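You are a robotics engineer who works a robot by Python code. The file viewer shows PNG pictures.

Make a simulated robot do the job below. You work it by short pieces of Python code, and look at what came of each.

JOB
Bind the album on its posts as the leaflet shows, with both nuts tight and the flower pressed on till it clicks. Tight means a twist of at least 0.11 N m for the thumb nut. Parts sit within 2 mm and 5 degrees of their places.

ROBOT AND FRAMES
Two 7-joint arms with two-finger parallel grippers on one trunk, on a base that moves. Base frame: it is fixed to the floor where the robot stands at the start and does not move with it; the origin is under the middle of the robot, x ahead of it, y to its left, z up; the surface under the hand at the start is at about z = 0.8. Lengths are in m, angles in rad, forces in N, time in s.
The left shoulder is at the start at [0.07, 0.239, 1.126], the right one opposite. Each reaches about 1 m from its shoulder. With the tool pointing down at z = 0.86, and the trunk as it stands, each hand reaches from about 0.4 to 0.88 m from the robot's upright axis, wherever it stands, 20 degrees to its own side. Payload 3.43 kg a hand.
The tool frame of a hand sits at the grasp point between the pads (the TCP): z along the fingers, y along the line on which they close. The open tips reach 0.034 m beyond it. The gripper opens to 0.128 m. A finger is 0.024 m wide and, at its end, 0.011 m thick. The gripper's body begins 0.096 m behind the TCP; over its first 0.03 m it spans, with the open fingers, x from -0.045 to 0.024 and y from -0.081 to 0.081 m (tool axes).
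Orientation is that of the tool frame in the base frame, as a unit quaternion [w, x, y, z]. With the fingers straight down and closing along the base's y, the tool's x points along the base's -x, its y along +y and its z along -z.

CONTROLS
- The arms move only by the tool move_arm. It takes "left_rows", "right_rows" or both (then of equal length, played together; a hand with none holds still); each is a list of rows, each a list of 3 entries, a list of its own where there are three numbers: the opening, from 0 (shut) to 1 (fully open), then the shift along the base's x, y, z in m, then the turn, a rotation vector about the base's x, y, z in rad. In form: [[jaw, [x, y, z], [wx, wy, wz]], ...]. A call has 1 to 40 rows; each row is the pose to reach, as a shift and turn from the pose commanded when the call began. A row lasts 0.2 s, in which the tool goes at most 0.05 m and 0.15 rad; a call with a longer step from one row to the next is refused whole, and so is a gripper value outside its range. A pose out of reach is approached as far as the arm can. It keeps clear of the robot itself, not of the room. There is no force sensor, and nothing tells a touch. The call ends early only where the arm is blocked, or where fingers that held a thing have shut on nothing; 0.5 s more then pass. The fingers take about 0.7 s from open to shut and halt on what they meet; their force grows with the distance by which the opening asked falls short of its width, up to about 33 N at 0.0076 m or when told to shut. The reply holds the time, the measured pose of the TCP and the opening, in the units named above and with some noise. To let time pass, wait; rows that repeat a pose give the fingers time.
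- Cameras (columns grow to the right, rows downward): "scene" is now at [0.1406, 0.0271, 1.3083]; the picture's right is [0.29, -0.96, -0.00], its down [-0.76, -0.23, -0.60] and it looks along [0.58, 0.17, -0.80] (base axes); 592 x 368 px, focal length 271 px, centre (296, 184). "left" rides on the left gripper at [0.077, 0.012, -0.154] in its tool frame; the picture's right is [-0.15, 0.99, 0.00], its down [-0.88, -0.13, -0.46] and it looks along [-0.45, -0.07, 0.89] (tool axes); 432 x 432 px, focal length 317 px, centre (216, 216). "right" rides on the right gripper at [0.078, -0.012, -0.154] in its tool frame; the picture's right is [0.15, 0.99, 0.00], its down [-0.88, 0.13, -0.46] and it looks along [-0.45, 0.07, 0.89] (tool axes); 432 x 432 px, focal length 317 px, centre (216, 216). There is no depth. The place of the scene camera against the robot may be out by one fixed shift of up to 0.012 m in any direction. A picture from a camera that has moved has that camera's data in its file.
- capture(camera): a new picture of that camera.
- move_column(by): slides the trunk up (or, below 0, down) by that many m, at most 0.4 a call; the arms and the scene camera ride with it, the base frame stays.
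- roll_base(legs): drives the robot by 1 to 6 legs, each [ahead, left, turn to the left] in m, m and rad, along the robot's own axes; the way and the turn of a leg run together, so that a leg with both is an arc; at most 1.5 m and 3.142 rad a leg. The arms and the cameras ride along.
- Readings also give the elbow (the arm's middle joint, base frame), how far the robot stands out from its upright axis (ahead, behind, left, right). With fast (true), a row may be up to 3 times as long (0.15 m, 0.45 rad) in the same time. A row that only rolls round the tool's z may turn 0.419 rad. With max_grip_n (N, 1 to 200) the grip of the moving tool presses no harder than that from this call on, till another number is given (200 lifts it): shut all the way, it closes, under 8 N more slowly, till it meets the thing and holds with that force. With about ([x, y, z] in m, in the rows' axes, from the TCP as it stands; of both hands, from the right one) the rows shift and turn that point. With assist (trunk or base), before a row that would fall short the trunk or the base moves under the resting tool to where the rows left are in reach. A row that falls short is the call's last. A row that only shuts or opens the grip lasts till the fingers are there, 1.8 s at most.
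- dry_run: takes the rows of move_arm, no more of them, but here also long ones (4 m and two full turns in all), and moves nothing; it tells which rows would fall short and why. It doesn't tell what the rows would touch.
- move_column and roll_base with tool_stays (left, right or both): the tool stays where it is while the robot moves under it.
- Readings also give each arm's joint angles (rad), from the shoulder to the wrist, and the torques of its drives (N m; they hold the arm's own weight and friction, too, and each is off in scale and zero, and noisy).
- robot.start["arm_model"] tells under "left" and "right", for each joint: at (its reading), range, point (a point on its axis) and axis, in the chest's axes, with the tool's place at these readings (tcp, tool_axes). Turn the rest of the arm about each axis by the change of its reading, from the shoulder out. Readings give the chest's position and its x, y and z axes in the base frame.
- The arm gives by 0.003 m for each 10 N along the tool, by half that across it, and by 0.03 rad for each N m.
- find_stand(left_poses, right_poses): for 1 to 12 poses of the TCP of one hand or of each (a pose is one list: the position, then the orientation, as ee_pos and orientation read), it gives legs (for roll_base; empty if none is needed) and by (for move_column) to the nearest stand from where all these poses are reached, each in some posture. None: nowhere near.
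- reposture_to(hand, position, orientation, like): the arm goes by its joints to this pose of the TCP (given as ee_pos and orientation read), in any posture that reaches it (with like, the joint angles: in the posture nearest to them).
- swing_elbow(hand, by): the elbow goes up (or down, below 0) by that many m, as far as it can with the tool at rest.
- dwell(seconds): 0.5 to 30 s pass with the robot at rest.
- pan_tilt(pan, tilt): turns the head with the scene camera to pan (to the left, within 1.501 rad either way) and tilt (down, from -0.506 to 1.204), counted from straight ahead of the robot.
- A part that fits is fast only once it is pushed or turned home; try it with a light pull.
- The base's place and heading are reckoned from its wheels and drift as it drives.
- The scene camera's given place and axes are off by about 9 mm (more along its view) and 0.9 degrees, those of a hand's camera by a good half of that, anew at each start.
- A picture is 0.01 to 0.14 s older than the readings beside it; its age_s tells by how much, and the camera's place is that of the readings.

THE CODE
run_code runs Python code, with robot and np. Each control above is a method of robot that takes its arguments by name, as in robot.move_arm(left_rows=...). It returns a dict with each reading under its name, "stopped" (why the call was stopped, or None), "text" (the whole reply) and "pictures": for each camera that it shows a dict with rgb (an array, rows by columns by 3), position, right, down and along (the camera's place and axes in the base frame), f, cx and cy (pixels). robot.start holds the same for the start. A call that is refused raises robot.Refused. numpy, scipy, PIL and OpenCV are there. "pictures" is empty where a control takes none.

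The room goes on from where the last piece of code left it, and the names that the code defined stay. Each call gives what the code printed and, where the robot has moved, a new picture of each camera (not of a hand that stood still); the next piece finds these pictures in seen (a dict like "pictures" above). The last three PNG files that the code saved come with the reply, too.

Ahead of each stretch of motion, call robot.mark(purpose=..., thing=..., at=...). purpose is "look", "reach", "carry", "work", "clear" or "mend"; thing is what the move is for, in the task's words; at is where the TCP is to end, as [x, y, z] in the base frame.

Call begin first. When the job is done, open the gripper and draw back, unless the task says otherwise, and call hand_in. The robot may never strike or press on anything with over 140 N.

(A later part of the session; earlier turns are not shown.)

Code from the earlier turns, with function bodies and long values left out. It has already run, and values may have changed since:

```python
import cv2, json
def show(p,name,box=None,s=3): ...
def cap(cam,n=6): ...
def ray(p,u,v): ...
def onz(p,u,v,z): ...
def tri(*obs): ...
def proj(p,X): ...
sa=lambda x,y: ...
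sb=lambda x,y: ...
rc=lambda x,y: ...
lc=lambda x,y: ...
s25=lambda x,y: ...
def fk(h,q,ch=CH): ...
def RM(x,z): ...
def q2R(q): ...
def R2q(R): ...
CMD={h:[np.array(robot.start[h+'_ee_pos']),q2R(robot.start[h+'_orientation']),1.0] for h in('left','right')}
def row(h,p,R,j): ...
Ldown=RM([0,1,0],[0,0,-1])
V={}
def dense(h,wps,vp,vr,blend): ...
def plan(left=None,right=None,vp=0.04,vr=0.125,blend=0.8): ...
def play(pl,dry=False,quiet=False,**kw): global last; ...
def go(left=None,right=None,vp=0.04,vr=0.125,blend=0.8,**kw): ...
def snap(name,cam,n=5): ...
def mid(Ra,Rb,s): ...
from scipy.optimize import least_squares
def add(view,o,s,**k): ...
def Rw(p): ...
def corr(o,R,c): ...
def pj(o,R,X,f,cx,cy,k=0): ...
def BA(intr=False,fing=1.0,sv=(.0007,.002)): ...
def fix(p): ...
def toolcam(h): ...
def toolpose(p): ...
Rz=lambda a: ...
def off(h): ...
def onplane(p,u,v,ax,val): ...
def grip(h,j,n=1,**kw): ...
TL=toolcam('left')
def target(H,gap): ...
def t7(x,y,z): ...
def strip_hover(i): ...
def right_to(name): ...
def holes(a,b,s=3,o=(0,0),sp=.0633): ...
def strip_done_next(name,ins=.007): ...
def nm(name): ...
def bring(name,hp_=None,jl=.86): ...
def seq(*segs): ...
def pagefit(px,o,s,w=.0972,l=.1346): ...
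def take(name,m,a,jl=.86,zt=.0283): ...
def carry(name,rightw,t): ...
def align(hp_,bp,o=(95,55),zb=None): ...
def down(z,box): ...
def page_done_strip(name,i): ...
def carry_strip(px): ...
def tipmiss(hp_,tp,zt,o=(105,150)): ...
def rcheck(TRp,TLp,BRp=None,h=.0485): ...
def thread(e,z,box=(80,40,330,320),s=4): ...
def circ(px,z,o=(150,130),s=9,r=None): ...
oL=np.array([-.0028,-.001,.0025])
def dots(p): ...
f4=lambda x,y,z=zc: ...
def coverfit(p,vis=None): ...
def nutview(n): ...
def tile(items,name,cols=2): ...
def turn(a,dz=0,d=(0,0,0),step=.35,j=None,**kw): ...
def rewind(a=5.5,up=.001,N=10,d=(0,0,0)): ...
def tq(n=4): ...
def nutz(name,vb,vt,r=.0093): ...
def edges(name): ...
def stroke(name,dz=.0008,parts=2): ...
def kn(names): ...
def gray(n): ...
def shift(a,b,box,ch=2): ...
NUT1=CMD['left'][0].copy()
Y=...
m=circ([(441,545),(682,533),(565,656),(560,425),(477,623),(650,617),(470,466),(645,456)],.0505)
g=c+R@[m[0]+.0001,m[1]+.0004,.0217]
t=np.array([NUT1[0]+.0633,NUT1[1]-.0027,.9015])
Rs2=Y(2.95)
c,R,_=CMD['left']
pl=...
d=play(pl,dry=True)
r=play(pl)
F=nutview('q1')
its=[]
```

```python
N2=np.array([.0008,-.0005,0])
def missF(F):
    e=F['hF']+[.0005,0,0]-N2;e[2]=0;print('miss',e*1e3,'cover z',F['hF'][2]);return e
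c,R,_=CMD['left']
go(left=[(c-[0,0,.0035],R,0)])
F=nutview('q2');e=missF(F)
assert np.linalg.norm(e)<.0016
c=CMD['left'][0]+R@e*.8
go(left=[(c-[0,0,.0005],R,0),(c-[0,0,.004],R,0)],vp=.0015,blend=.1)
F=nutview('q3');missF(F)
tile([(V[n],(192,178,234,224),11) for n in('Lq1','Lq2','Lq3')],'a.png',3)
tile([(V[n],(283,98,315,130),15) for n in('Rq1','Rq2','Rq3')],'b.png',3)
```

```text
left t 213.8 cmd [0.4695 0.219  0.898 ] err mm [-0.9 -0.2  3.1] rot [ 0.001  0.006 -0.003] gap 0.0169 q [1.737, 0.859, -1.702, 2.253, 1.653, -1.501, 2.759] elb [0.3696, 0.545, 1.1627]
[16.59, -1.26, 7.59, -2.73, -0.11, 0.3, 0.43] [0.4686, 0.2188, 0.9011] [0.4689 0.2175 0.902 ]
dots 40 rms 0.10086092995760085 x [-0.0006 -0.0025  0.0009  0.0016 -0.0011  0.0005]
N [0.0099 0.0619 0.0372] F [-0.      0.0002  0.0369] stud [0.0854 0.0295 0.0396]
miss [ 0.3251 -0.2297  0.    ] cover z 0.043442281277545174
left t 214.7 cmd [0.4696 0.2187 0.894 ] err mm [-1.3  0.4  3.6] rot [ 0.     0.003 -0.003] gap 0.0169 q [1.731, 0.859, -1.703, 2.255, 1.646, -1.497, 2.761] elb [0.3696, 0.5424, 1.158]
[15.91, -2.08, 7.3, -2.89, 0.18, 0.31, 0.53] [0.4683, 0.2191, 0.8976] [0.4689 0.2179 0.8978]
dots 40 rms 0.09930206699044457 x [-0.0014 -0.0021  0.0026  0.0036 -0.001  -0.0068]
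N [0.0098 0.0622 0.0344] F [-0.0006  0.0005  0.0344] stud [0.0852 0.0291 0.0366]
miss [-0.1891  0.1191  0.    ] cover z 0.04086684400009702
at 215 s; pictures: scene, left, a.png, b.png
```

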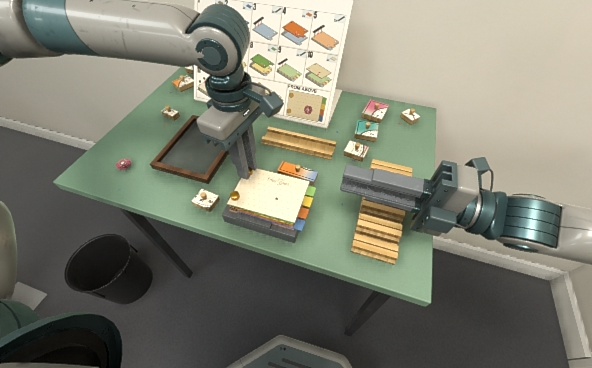

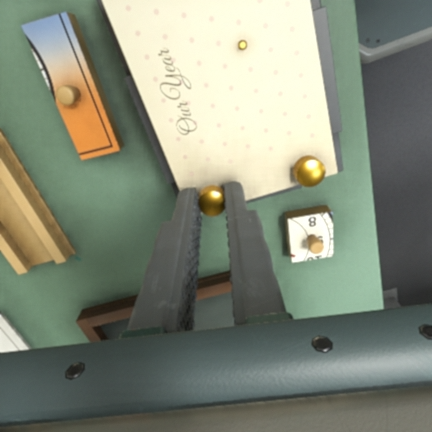

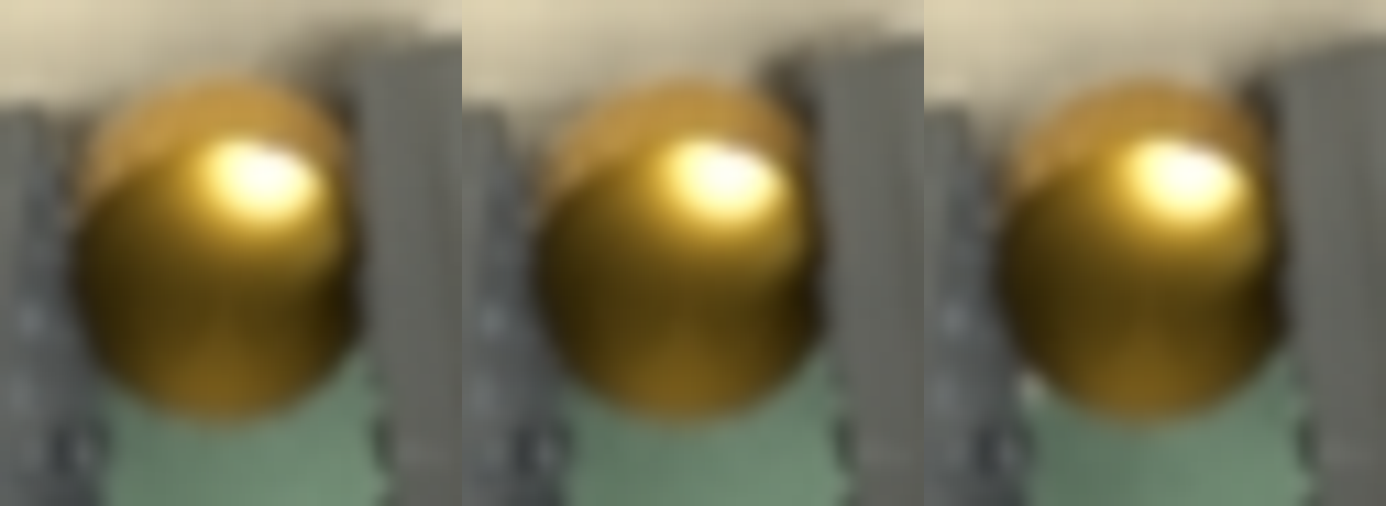

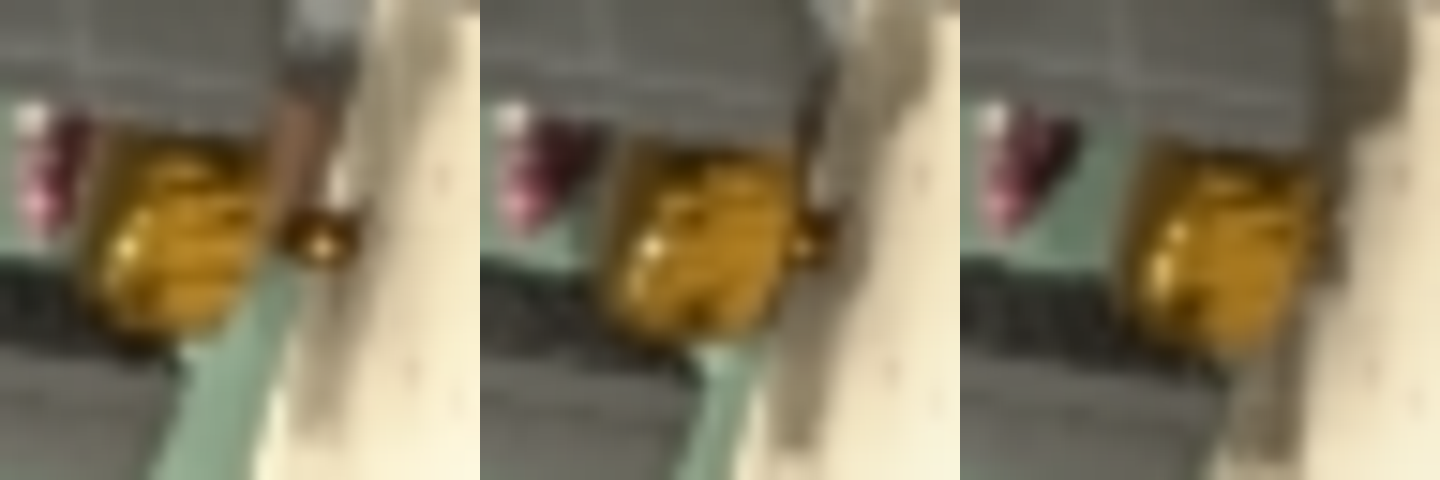

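```python
robot.mark(purpose='work',thing='second thumb nut',at=(CMD['left'][0]-[0,0,.003]).tolist())
c,R,_=CMD['left'];ecc=np.array([.0009,0,0]);AX=c+R@ecc;n=16
rows=[(c-[0,0,.0015],R,0)]+[(AX-R@Rz(5.6*i/n)@ecc-[0,0,.0018+.0008*i/n],R@Rz(5.6*i/n),0) for i in range(1,n+1)]
r=play({'left':rows});F=nutview('q4')
tile([(V[n],(192,178,234,224),11) for n in('Lq3','Lq4')],'a.png',3)
tile([(V[n],(275,98,315,178),12) for n in('Rq3','Rq4')],'b.png',3)
```

```text
left t 218.8 cmd [0.469  0.2186 0.8914] err mm [-2.9 -1.2  5.2] rot [-0.003 -0.001  0.001] gap 0.0171 q [1.651, 0.862, -1.599, 2.257, 1.63, -1.564, -2.824] elb [0.3731, 0.5434, 1.1334]
[15.05, -1.99, 6.46, -2.3, -0.38, 1.25, 0.47] [0.4661, 0.2174, 0.8966] [0.4677 0.219  0.8972]
dots 27 rms 0.14155582095964608 x [-0.0015 -0.0029  0.0013 -0.0014 -0.0022 -0.005 ]
N [-0.0324  0.0534  0.0326] F [-0.001  -0.0007  0.0324] stud [0.0467 0.076  0.0348]
at 219 s; pictures: scene, left, a.png, b.png
```

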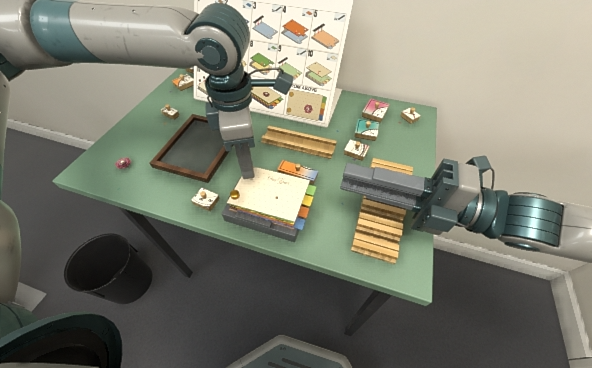

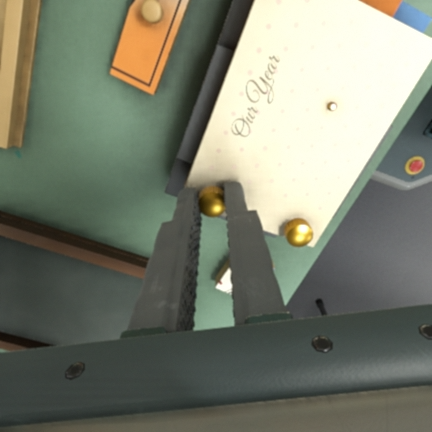

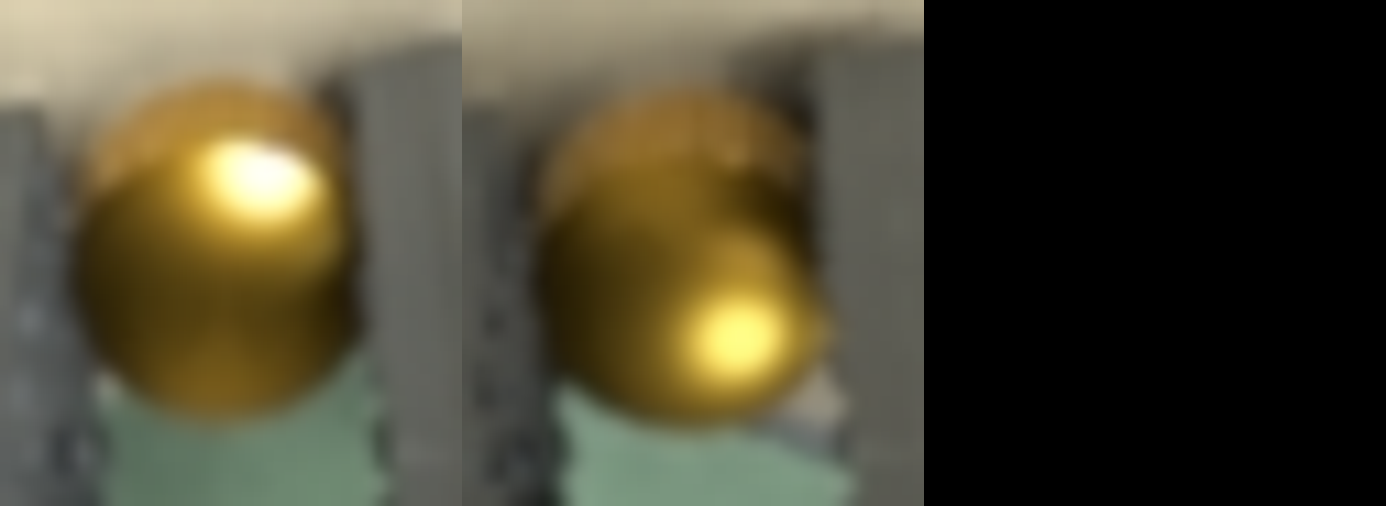

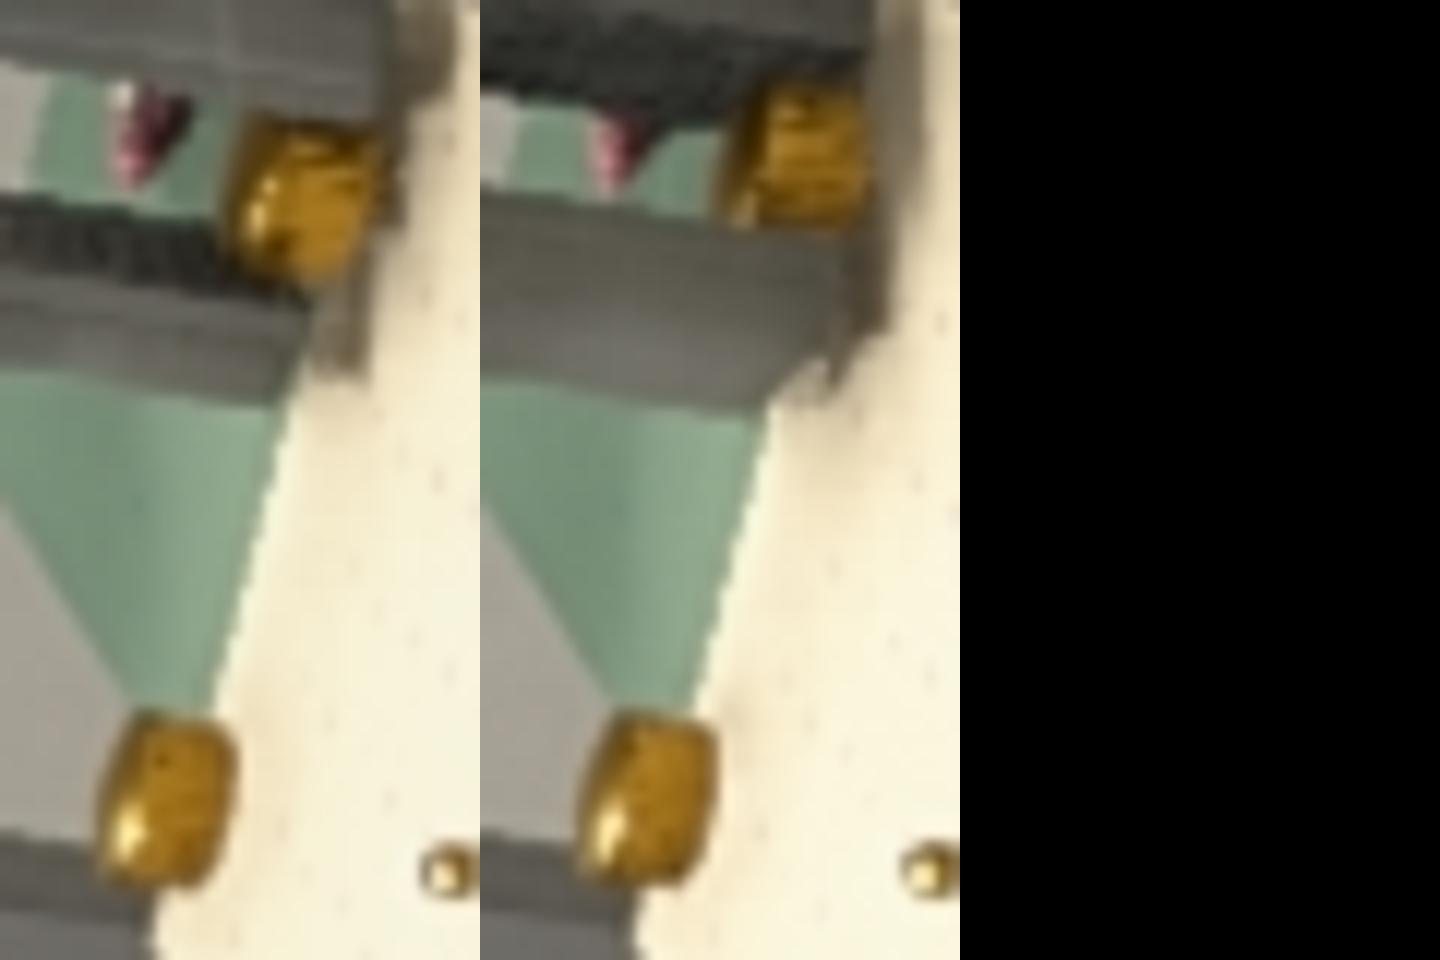

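```python
def rel(a,b):
    d=shift(a,b,(289,110,299,116),1);e=shift(a,b,(280,156,298,174));print(b,'dome',d,'nut1',e,'descent mm',(d[0]-e[0])*1.15);return (d[0]-e[0])*1.15
def stroke2(name,N=14,up=.0002,d=(0,0,0),dz=.0007):
    rewind(5.6,up=up,N=N,d=d);turn(5.6,dz=dz);return nutview(name)
d=AX-CMD['left'][0];d[2]=0
F=stroke2('q5',up=.0012,d=d+[0,.0004,0]);rel('Rq4','Rq5')
tile([(V[n],(275,98,315,178),12) for n in('Rq4','Rq5')],'b.png',2)
```

```text
left t 219.6 cmd [0.469  0.2186 0.8914] err mm [-1.1 -1.2  1.9] rot [-0.002  0.001 -0.   ] gap 0.0279 q [1.648, 0.86, -1.6, 2.258, 1.625, -1.56, -2.822] elb [0.3738, 0.5429, 1.1321]
left t 222.9 cmd [0.4695 0.2183 0.8926] err mm [-1.9 -1.4  0.9] rot [0.003 0.005 0.002] gap 0.0279 q [1.723, 0.853, -1.695, 2.255, 1.644, -1.501, 2.773] elb [0.3741, 0.5441, 1.1536]
[17.52, -2.07, 7.66, -3.19, 0.07, 0.02, 0.55]
left t 224.1 cmd [0.4695 0.2183 0.8926] err mm [-1.8 -1.1  1.2] rot [-0.001  0.004  0.   ] gap 0.0173 q [1.723, 0.855, -1.693, 2.253, 1.646, -1.503, 2.77] elb [0.3741, 0.5441, 1.1536]
left t 227.9 cmd [0.4695 0.2183 0.8919] err mm [-2.2 -0.9  1.2] rot [0.001 0.002 0.002] gap 0.0173 q [1.634, 0.86, -1.583, 2.258, 1.623, -1.573, -2.822] elb [0.3724, 0.5438, 1.1299]
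[17.14, -1.64, 7.92, -2.37, -0.07, 0.25, 0.41]
[17.14, -1.64, 7.92, -2.37, -0.07, 0.25, 0.41] [0.4673, 0.2174, 0.8931] [0.4688 0.2171 0.8942]
dots 47 rms 0.10060409344968897 x [-0.001  -0.0028  0.0022  0.0015 -0.0091 -0.0061]
N [-0.0339  0.0535  0.0305] F [-0.0027 -0.0007  0.0304] stud [0.0453 0.0759 0.0323]
Rq5 dome [ 0.4242 -0.021 ] nut1 [-0.4572  0.4425] descent mm 1.0135340084448032
at 228 s; pictures: scene, a.png, b.png
```

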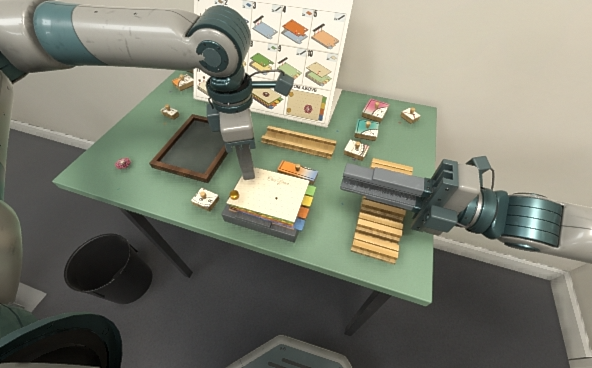

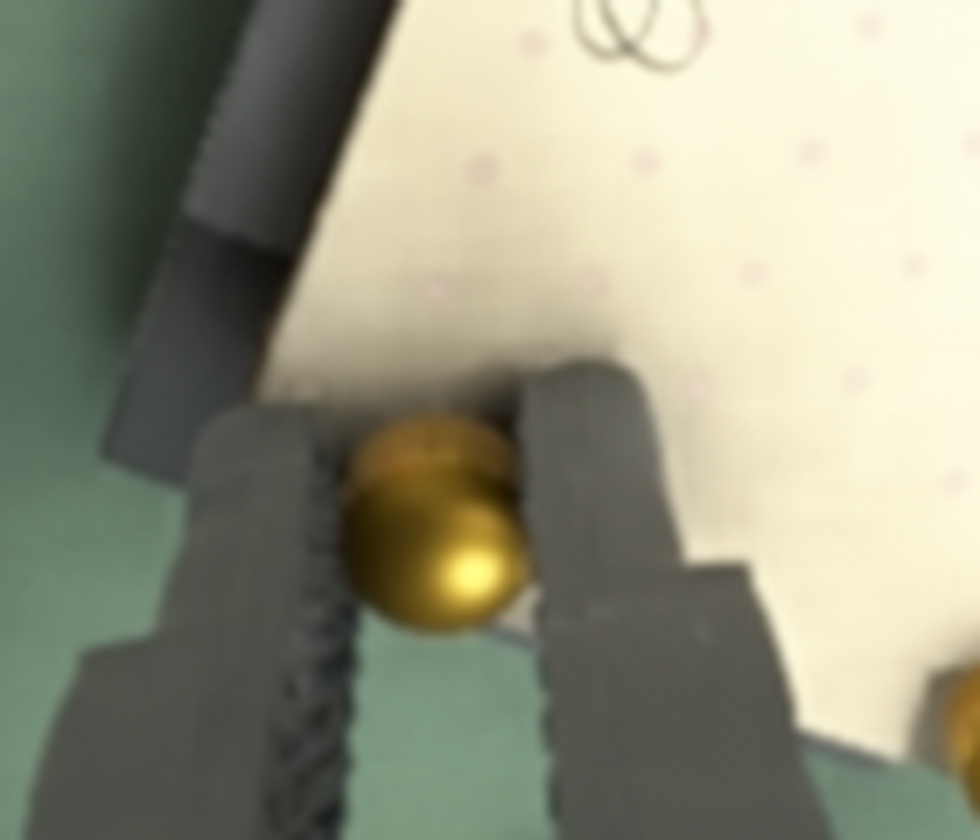

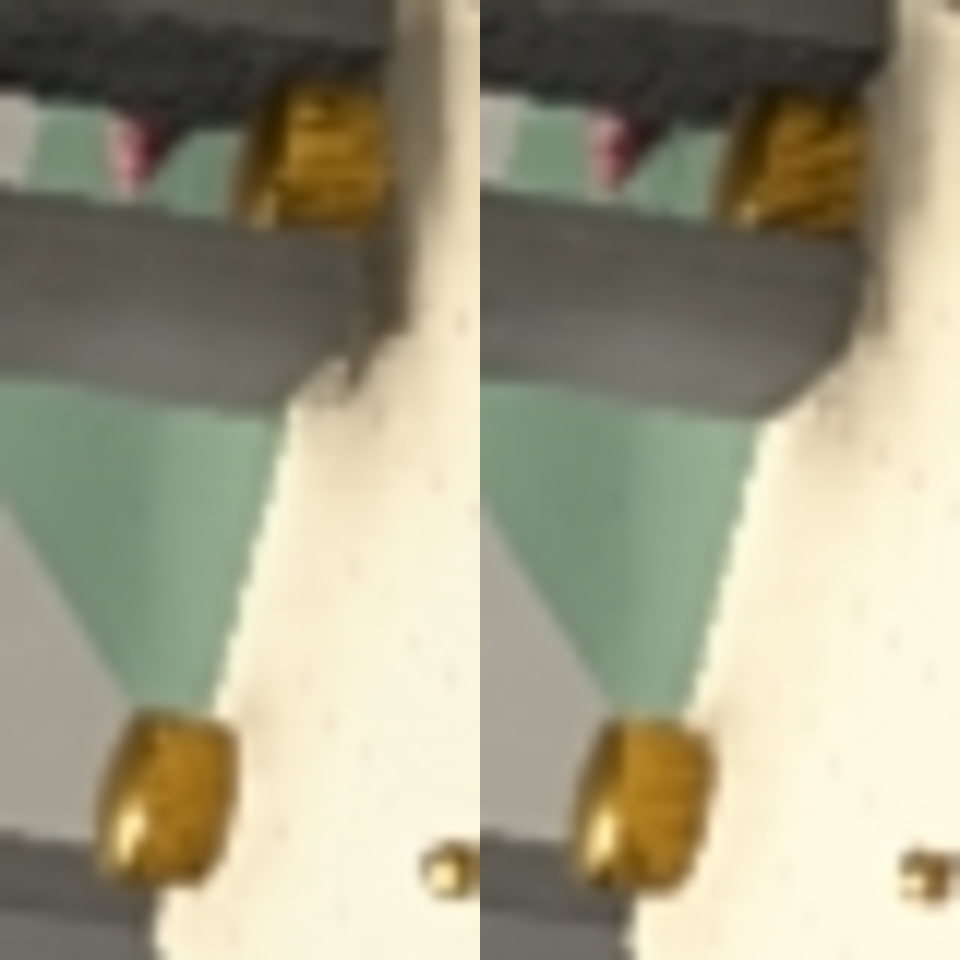

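```python
F=stroke2('q6',up=.0005,d=(-.0004,.0006,0));rel('Rq5','Rq6')
rewind(5.6,up=.0004,N=200)
done=0
for a in(2.4,.8,.8,.8,.8):
    r=turn(a,dz=a*.00012,step=.3);done+=a
    if r['left_joint torques'][6]<.355: break
print('turned',done)
F=nutview('q7');rel('Rq6','Rq7')
tile([(V[n],(275,98,315,178),12) for n in('Rq5','Rq6','Rq7')],'b.png',3)
```

```text
left t 228.5 cmd [0.4695 0.2183 0.8919] err mm [-2.2 -1.3  1.4] rot [0.001 0.002 0.002] gap 0.0282 q [1.634, 0.859, -1.583, 2.257, 1.623, -1.573, -2.824] elb [0.372, 0.5435, 1.1312]
left t 231.9 cmd [0.4691 0.2189 0.8924] err mm [-2.2  0.5  1.3] rot [ 0.002  0.004 -0.003] gap 0.0282 q [1.723, 0.859, -1.693, 2.257, 1.646, -1.504, 2.765] elb [0.3722, 0.5457, 1.1527]
[16.59, -1.43, 8.29, -2.54, -0.07, 0.22, 0.49]
left t 233.0 cmd [0.4691 0.2189 0.8924] err mm [-0.8 -0.8  2.9] rot [ 0.003 -0.    -0.001] gap 0.0172 q [1.723, 0.857, -1.693, 2.257, 1.642, -1.506, 2.768] elb [0.3722, 0.5457, 1.1527]
left t 236.8 cmd [0.4691 0.2189 0.8917] err mm [-1.3 -1.6  2. ] rot [-0.002 -0.003  0.001] gap 0.0171 q [1.641, 0.864, -1.59, 2.264, 1.621, -1.566, -2.819] elb [0.3707, 0.5461, 1.1299]
[15.55, -1.47, 7.48, -1.89, 0.35, 0.33, 0.47]
[15.55, -1.47, 7.48, -1.89, 0.35, 0.33, 0.47] [0.4678, 0.2173, 0.8937] [0.4686 0.2167 0.8943]
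dots 39 rms 0.13226467117850807 x [-0.0007 -0.0026  0.0024  0.0001 -0.0045 -0.0124]
N [-0.0338  0.0537  0.0304] F [-0.0029 -0.0007  0.0306] stud [0.0454 0.0756 0.0326]
Rq6 dome [ 0.3523 -0.1029] nut1 [-0.0688  0.4465] descent mm 0.4842786911718612
left t 237.4 cmd [0.4691 0.2189 0.8917] err mm [-2.8 -1.9  0.3] rot [-0.001 -0.002  0.001] gap 0.0282 q [1.639, 0.862, -1.59, 2.262, 1.621, -1.566, -2.82] elb [0.3724, 0.544, 1.1297]
left t 240.8 cmd [0.4691 0.2189 0.8921] err mm [-2.6 -0.4  2.5] rot [0.002 0.007 0.003] gap 0.0282 q [1.728, 0.859, -1.695, 2.255, 1.651, -1.504, 2.77] elb [0.3717, 0.5411, 1.15]
[16.73, -2.1, 8.33, -2.9, -0.12, 0.21, 0.52]
left t 241.4 cmd [0.4691 0.2189 0.8921] err mm [-2.7 -0.7  2.5] rot [ 0.003  0.003 -0.003] gap 0.0167 q [1.728, 0.857, -1.695, 2.258, 1.646, -1.504, 2.77] elb [0.3717, 0.5411, 1.15]
left t 243.6 cmd [0.4691 0.2189 0.8918] err mm [-2.1 -0.9  2.5] rot [ 0.004 -0.    -0.003] gap 0.0166 q [1.688, 0.859, -1.651, 2.258, 1.632, -1.531, 0.374] elb [0.3722, 0.5435, 1.1431]
[16.88, 0.39, 7.81, -2.55, 0.14, -0.44, 0.42]
left t 244.8 cmd [0.4691 0.2189 0.8917] err mm [-2.3 -0.9  2.5] rot [ 0.002 -0.003  0.002] gap 0.0166 q [1.677, 0.86, -1.635, 2.26, 1.628, -1.541, -0.422] elb [0.3728, 0.5406, 1.1413]
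[17.63, -1.65, 8.1, -2.99, -0.13, 0.03, 0.4]
left t 245.9 cmd [0.4691 0.2189 0.8916] err mm [-2.4 -0.7  2.5] rot [-0.001 -0.004 -0.001] gap 0.0166 q [1.662, 0.864, -1.62, 2.264, 1.623, -1.548, -1.225] elb [0.3715, 0.5449, 1.1353]
[16.81, 0.11, 8.14, -2.7, 0.15, -0.38, 0.47]
left t 247.0 cmd [0.4691 0.2189 0.8915] err mm [-2.4 -0.6  2.5] rot [-0.004 -0.001  0.   ] gap 0.0166 q [1.669, 0.864, -1.613, 2.262, 1.635, -1.552, -2.026] elb [0.3725, 0.5438, 1.1371]
[16.95, -0.01, 7.85, -2.65, 0.02, -0.2, 0.43]
left t 248.1 cmd [0.4691 0.2189 0.8914] err mm [-2.5 -0.9  2.5] rot [-0.002  0.001  0.001] gap 0.0166 q [1.637, 0.864, -1.587, 2.26, 1.623, -1.567, -2.824] elb [0.3725, 0.5457, 1.1291]
[17.57, 0.38, 8.09, -2.82, 0.07, 0.23, 0.5]
turned 5.6
[17.57, 0.38, 8.09, -2.82, 0.07, 0.23, 0.5] [0.4666, 0.218, 0.8939] [0.4686 0.2178 0.8941]
dots 37 rms 0.13605140584435826 x [-0.001  -0.003   0.0023  0.0013 -0.0047 -0.011 ]
N [-0.0332  0.0537  0.0303] F [-0.0023 -0.0007  0.0303] stud [0.046  0.0757 0.0326]
Rq7 dome [ 0.609 -0.277] nut1 [-0.0763 -0.3801] descent mm 0.7880447034862172
at 248 s; pictures: scene, a.png, b.png
```

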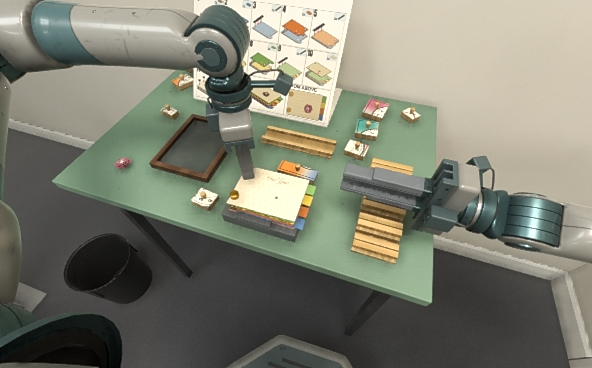

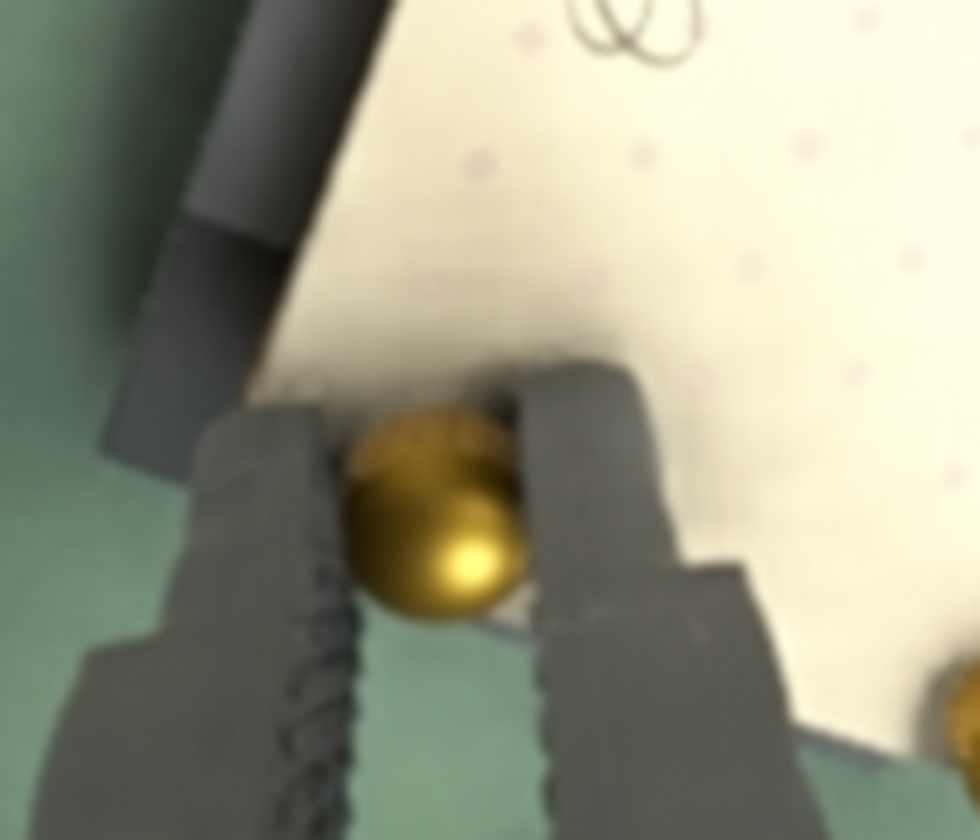

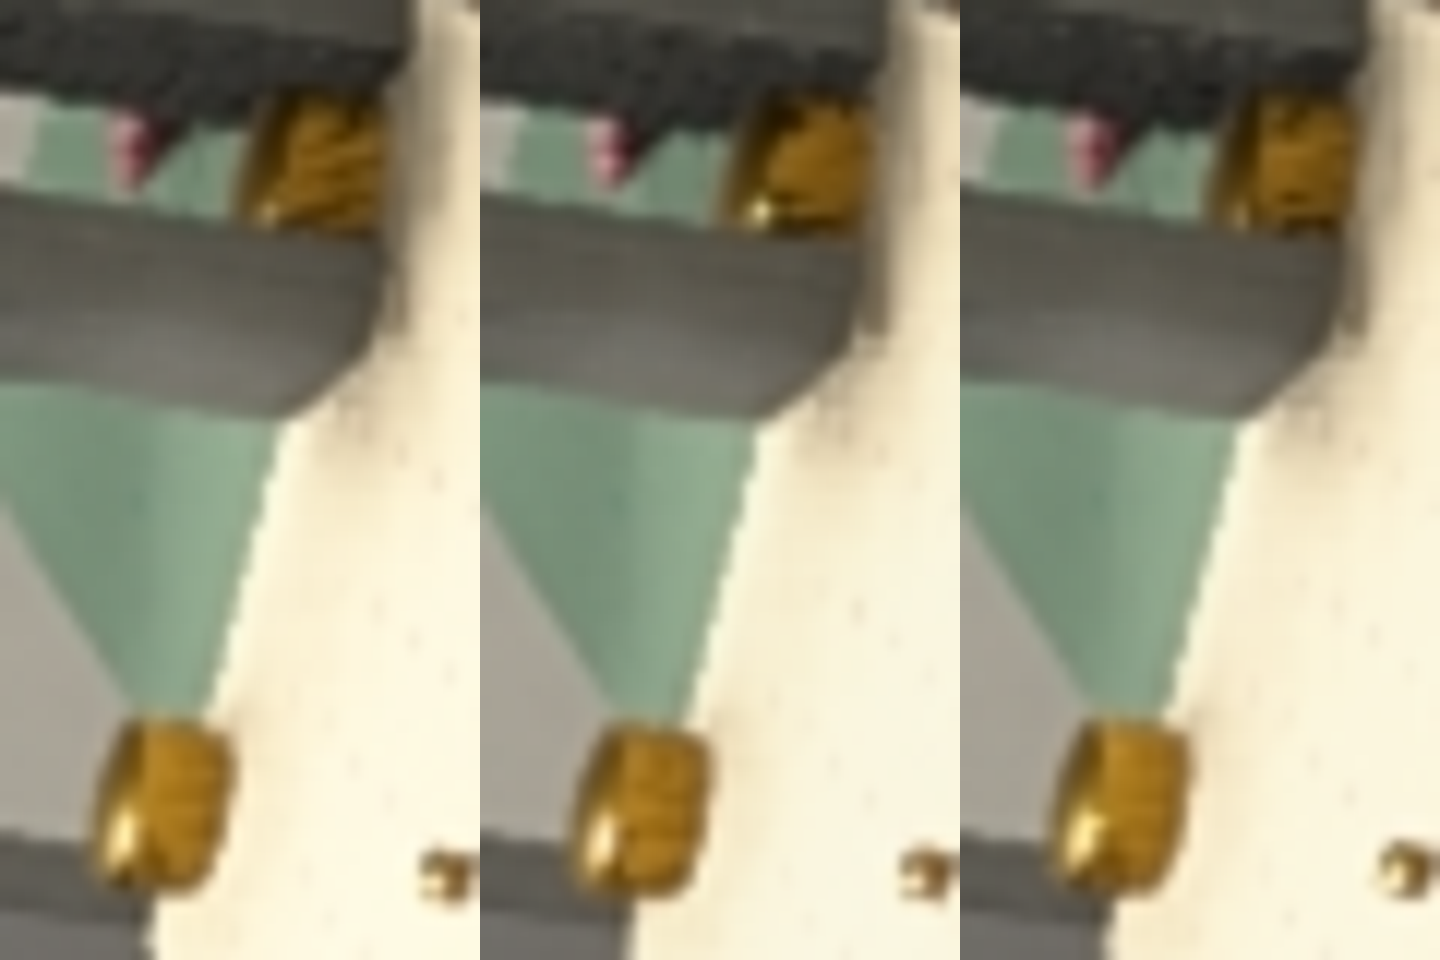

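```python
rewind(5.6,up=0,N=200)
done=0
for a in(.8,)*7:
    r=turn(a,dz=a*.00008,step=.3);done+=a
    if r['left_joint torques'][6]<.355: break
print('turned',done)
F=nutview('q8')
```

```text
left t 248.6 cmd [0.4691 0.2189 0.8914] err mm [-2.5 -1.2  2.6] rot [-0.002  0.001  0.001] gap 0.0277 q [1.637, 0.862, -1.587, 2.26, 1.625, -1.567, -2.824] elb [0.3739, 0.5463, 1.131]
left t 252.3 cmd [0.4691 0.2189 0.8914] err mm [-3.4 -0.8  2.2] rot [ 0.002  0.001 -0.001] gap 0.0277 q [1.747, 0.857, -1.716, 2.26, 1.651, -1.489, 2.77] elb [0.367, 0.5402, 1.1552]
[17.04, -1.29, 7.62, -2.74, -0.15, 0.08, 0.52]
left t 252.9 cmd [0.4691 0.2189 0.8914] err mm [-3.3 -0.7  2.2] rot [ 0.001 -0.002 -0.001] gap 0.0169 q [1.749, 0.857, -1.716, 2.262, 1.649, -1.489, 2.772] elb [0.367, 0.5402, 1.1552]
left t 254.1 cmd [0.4691 0.2189 0.8914] err mm [-2.  -1.   2.3] rot [0.002 0.001 0.003] gap 0.0169 q [1.726, 0.857, -1.691, 2.26, 1.642, -1.503, 1.976] elb [0.3725, 0.5389, 1.1477]
[16.74, -2.02, 8.14, -2.38, -0.07, 0.05, 0.48]
left t 255.2 cmd [0.4691 0.2189 0.8913] err mm [-2.1 -0.6  2.6] rot [-0.    -0.002  0.004] gap 0.0169 q [1.716, 0.86, -1.674, 2.26, 1.644, -1.515, 1.175] elb [0.3719, 0.5447, 1.1459]
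[17.07, -1.87, 8.69, -2.48, -0.01, 0.16, 0.49]
left t 256.3 cmd [0.4691 0.2189 0.8912] err mm [-2.  -0.9  2.3] rot [0.001 0.002 0.001] gap 0.0169 q [1.691, 0.859, -1.649, 2.258, 1.637, -1.532, 0.377] elb [0.372, 0.5414, 1.1383]
[17.03, -1.51, 8.84, -2.74, -0.15, 0.06, 0.42]
left t 257.6 cmd [0.4691 0.2189 0.8912] err mm [ 0.2 -1.3  1.9] rot [ 0.     0.003 -0.001] gap 0.0166 q [1.689, 0.859, -1.637, 2.255, 1.642, -1.543, -0.428] elb [0.3729, 0.5459, 1.1375]
[17.47, -2.46, 7.85, -1.77, 0.32, 0.25, 0.34]
turned 3.2
[17.47, -2.46, 7.85, -1.77, 0.32, 0.25, 0.34] [0.4693, 0.2176, 0.8931] [0.4683 0.2183 0.8933]
dots 9 rms 0.08876956933689663 x [ 0.0015  0.0004  0.0023 -0.0042 -0.0021  0.0001]
N [-0.0132 -0.0627  0.0297] F [ 0.0001 -0.0016  0.0294] stud [-0.0869 -0.0262  0.0319]
at 258 s; pictures: scene, left, a.png, b.png
```

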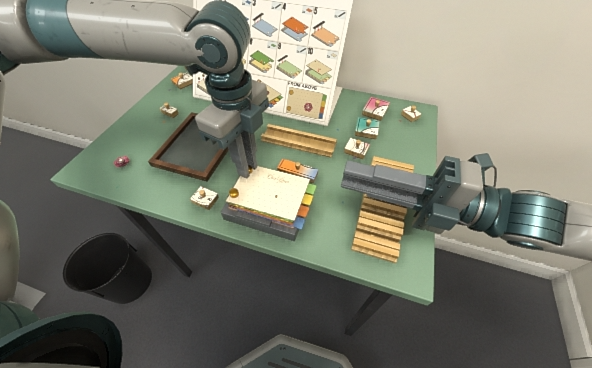

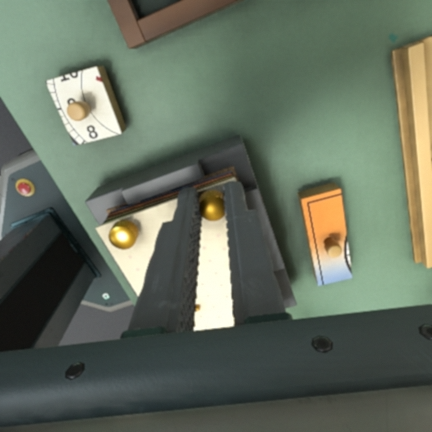

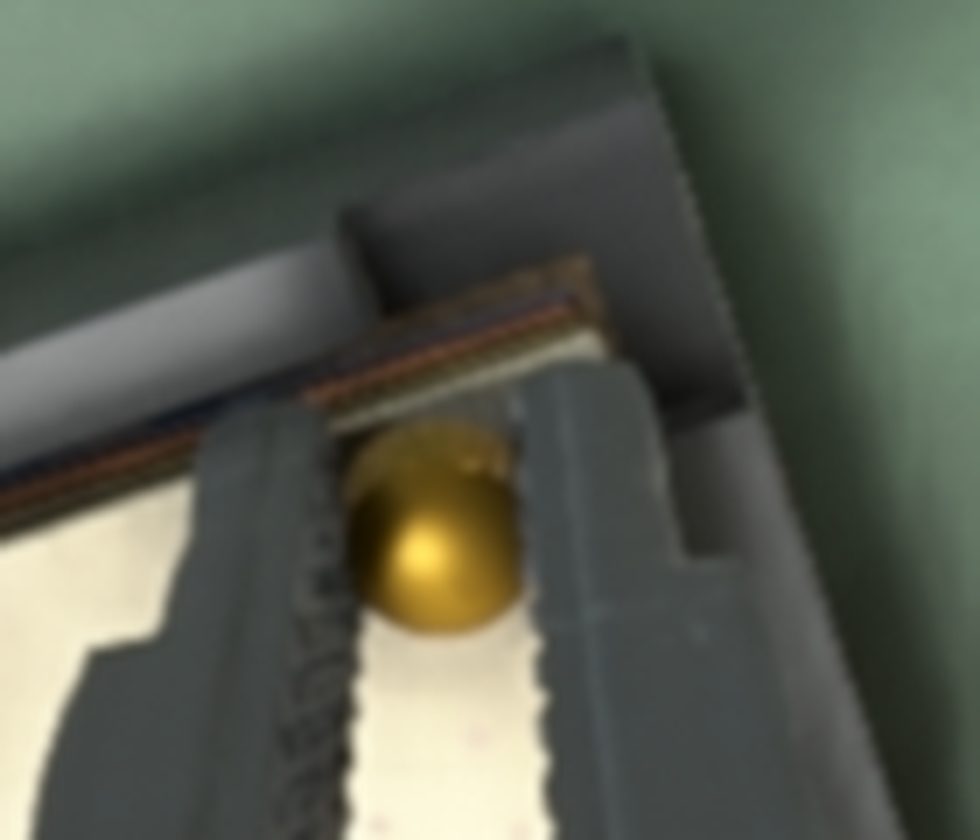

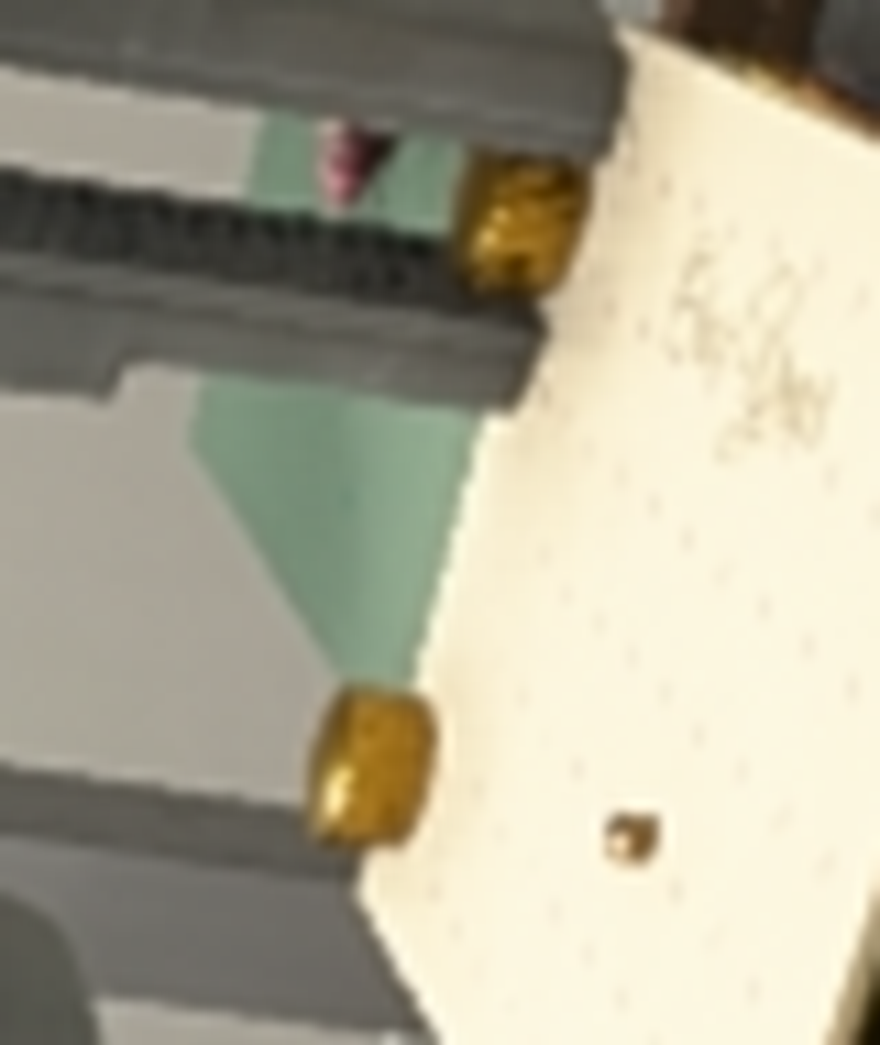

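```python
for a in(.25,.3): r=turn(a,step=.15)
# flower, from the pictures already taken
tile([(V['Ln2'],(0,180,70,250),10),(V['L0'],(335,62,385,112),14),(V['Rg_cover'],(180,100,210,125),23),(V['R4'],(318,100,348,130),23)],'a.png',2)
```

```text
left t 258.6 cmd [0.4691 0.2189 0.8912] err mm [ 0.  -1.4  2. ] rot [ 0.005 -0.004  0.004] gap 0.0166 q [1.681, 0.86, -1.625, 2.258, 1.639, -1.55, -0.67] elb [0.3719, 0.5429, 1.1391]
[16.43, -1.77, 8.0, -2.22, 0.38, -0.03, 0.27]
left t 259.6 cmd [0.4691 0.2189 0.8912] err mm [ 0.1 -1.4  2.2] rot [-0.    -0.004  0.009] gap 0.0168 q [1.679, 0.862, -1.628, 2.26, 1.632, -1.543, -0.967] elb [0.3682, 0.5407, 1.1385]
[16.36, -0.18, 7.52, -1.68, 0.32, -0.38, 0.28]
at 260 s; pictures: scene, left, a.png
```

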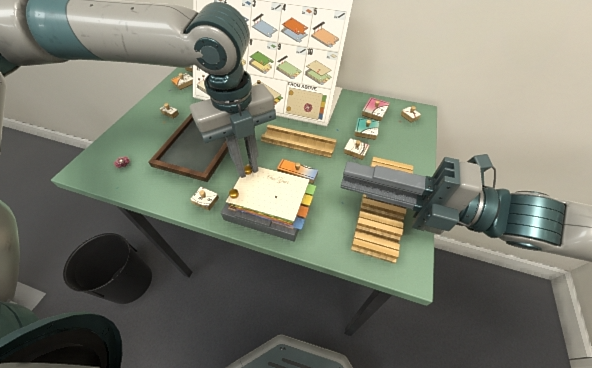

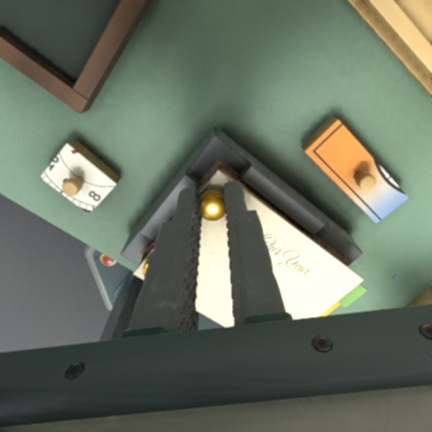

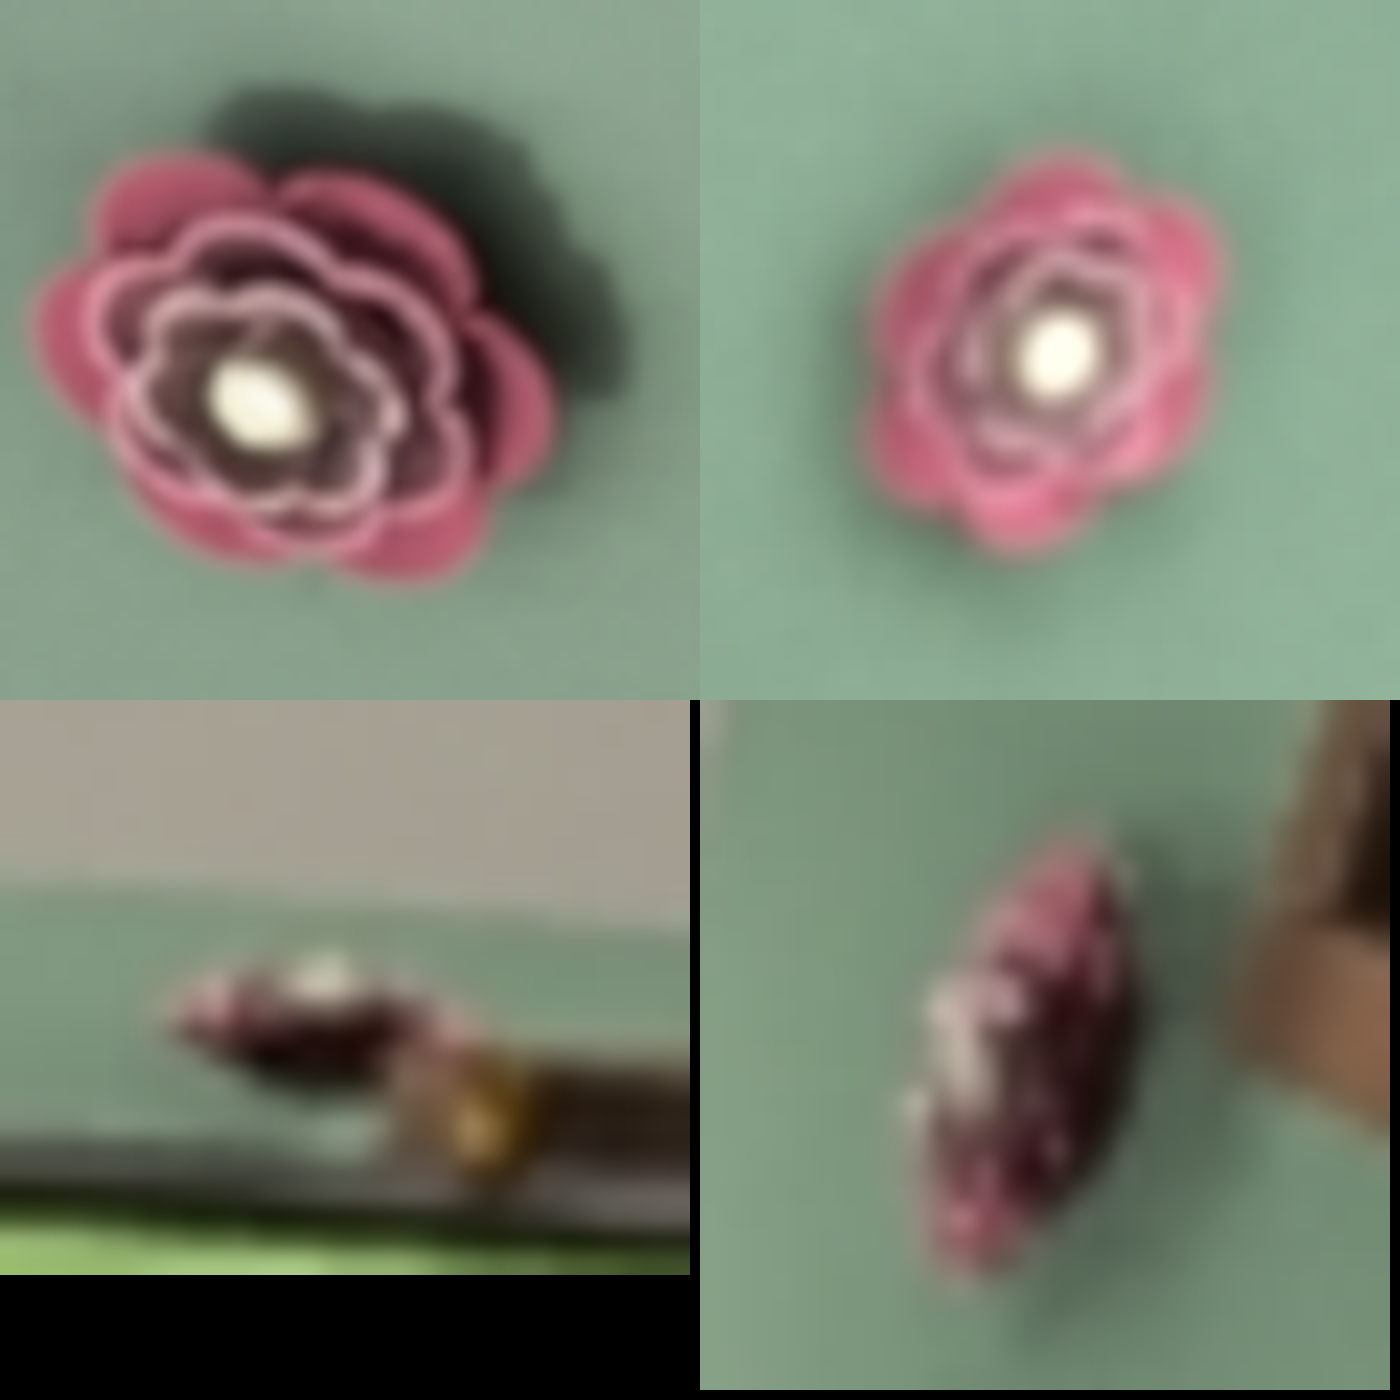

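```python
def flowerfit(p,cam,box,z,sel=None):
    im=cv2.resize(p['rgb'][box[1]:box[3],box[0]:box[2]].astype('float32'),None,fx=6,fy=6,interpolation=cv2.INTER_CUBIC)
    m=((im[...,0]-im[...,1])/(im.sum(2)+20)>.045).astype('uint8')
    ct=max(cv2.findContours(m,cv2.RETR_EXTERNAL,cv2.CHAIN_APPROX_NONE)[0],key=len)[:,0]
    Q=np.array([onz(cam,box[0]+(u+.5)/6,box[1]+(v+.5)/6,z)[:2] for u,v in ct])
    if sel: Q=Q[sel(Q)]
    def f(x):
        d=Q-x[:2];a=np.arctan2(d[:,1],d[:,0]);return (np.linalg.norm(d,axis=1)-x[2]-x[3]*np.cos(6*a)-x[4]*np.sin(6*a))*1e3
    x=least_squares(f,np.r_[Q.mean(0),.017,0,0],loss='soft_l1',f_scale=.5,x_scale=.001).x
    a=np.arctan2(x[4],x[3])/6;print('centre',x[:2],'r',x[2].round(4),'amp',np.hypot(x[3],x[4]).round(4),'petal dir',a.round(3));return x[:2],a,x[2]
print(tri((fix(V['Ln2']),26.1,180+40.5),(fix(V['L0']),335+357/14,62+353/14)))
for z in(.806,.809,.812):
    flowerfit(V['L0'],fix(V['L0']),(335,62,385,112),z);fc,fa,_=flowerfit(V['Ln2'],fix(V['Ln2']),(0,180,70,250),z)
fc,fa,_=flowerfit(V['Ln2'],fix(V['Ln2']),(0,180,70,250),.809)
yf=(fa-np.pi/2+np.pi/6+.2)%(np.pi/3)-np.pi/6-.2;print('yaw',yf)
c,R,_=CMD['left'];y0=np.arctan2(-R[0,0],R[1,0])
robot.mark(purpose='clear',thing='second thumb nut',at=(c+[0,0,.04]).tolist())
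grip('left',.26)
g=np.array([fc[0],fc[1],.837])-oL
robot.mark(purpose='reach',thing='flower',at=g.tolist())
pl=plan(left=[([c[0],c[1],.935],R,.26),([g[0],g[1],.91],Y(yf),.4),(g+[0,0,.026],Y(yf),.4)],blend=.6)
d=play(pl,dry=True);assert 'every row' in d,d
r=play(pl)
snap('Lf1','left',8);show(V['Lf1'],'a.png',(150,130,290,250),9);print(toolpose(V['Lf1'])[0])
snap('Rf1','right',10);show(V['Rf1'],'b.png',(270,90,380,240),8)
```

```text
(array([0.4498, 0.5476, 0.811 ]), [0.5, 0.5])
centre [0.4511 0.5479] r 0.0176 amp 0.001 petal dir -0.028
centre [0.4498 0.548 ] r 0.0178 amp 0.001 petal dir -0.005
centre [0.4507 0.5467] r 0.0175 amp 0.001 petal dir -0.028
centre [0.4515 0.5498] r 0.0176 amp 0.001 petal dir -0.005
centre [0.4502 0.5454] r 0.0174 amp 0.001 petal dir -0.028
centre [0.4531 0.5516] r 0.0173 amp 0.001 petal dir -0.005
centre [0.4515 0.5498] r 0.0176 amp 0.001 petal dir -0.005
yaw -0.5288024177147204
left t 260.3 cmd [0.4691 0.2189 0.8912] err mm [-2.  -1.1  1.9] rot [-0.    -0.004 -0.004] gap 0.0338 q [1.679, 0.862, -1.628, 2.264, 1.634, -1.543, -0.976] elb [0.3682, 0.5407, 1.1385]
left t 264.2 cmd [0.4543 0.5508 0.8605] err mm [-1.7 -0.5  1.9] rot [-0.002 -0.001  0.001] gap 0.0517 q [1.592, 1.504, -1.607, 1.948, 1.564, -1.552, -1.655] elb [0.13, 0.6622, 1.1077]
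[0.4532 0.551  0.8634]
at 264 s; pictures: scene, left, a.png, b.png
```

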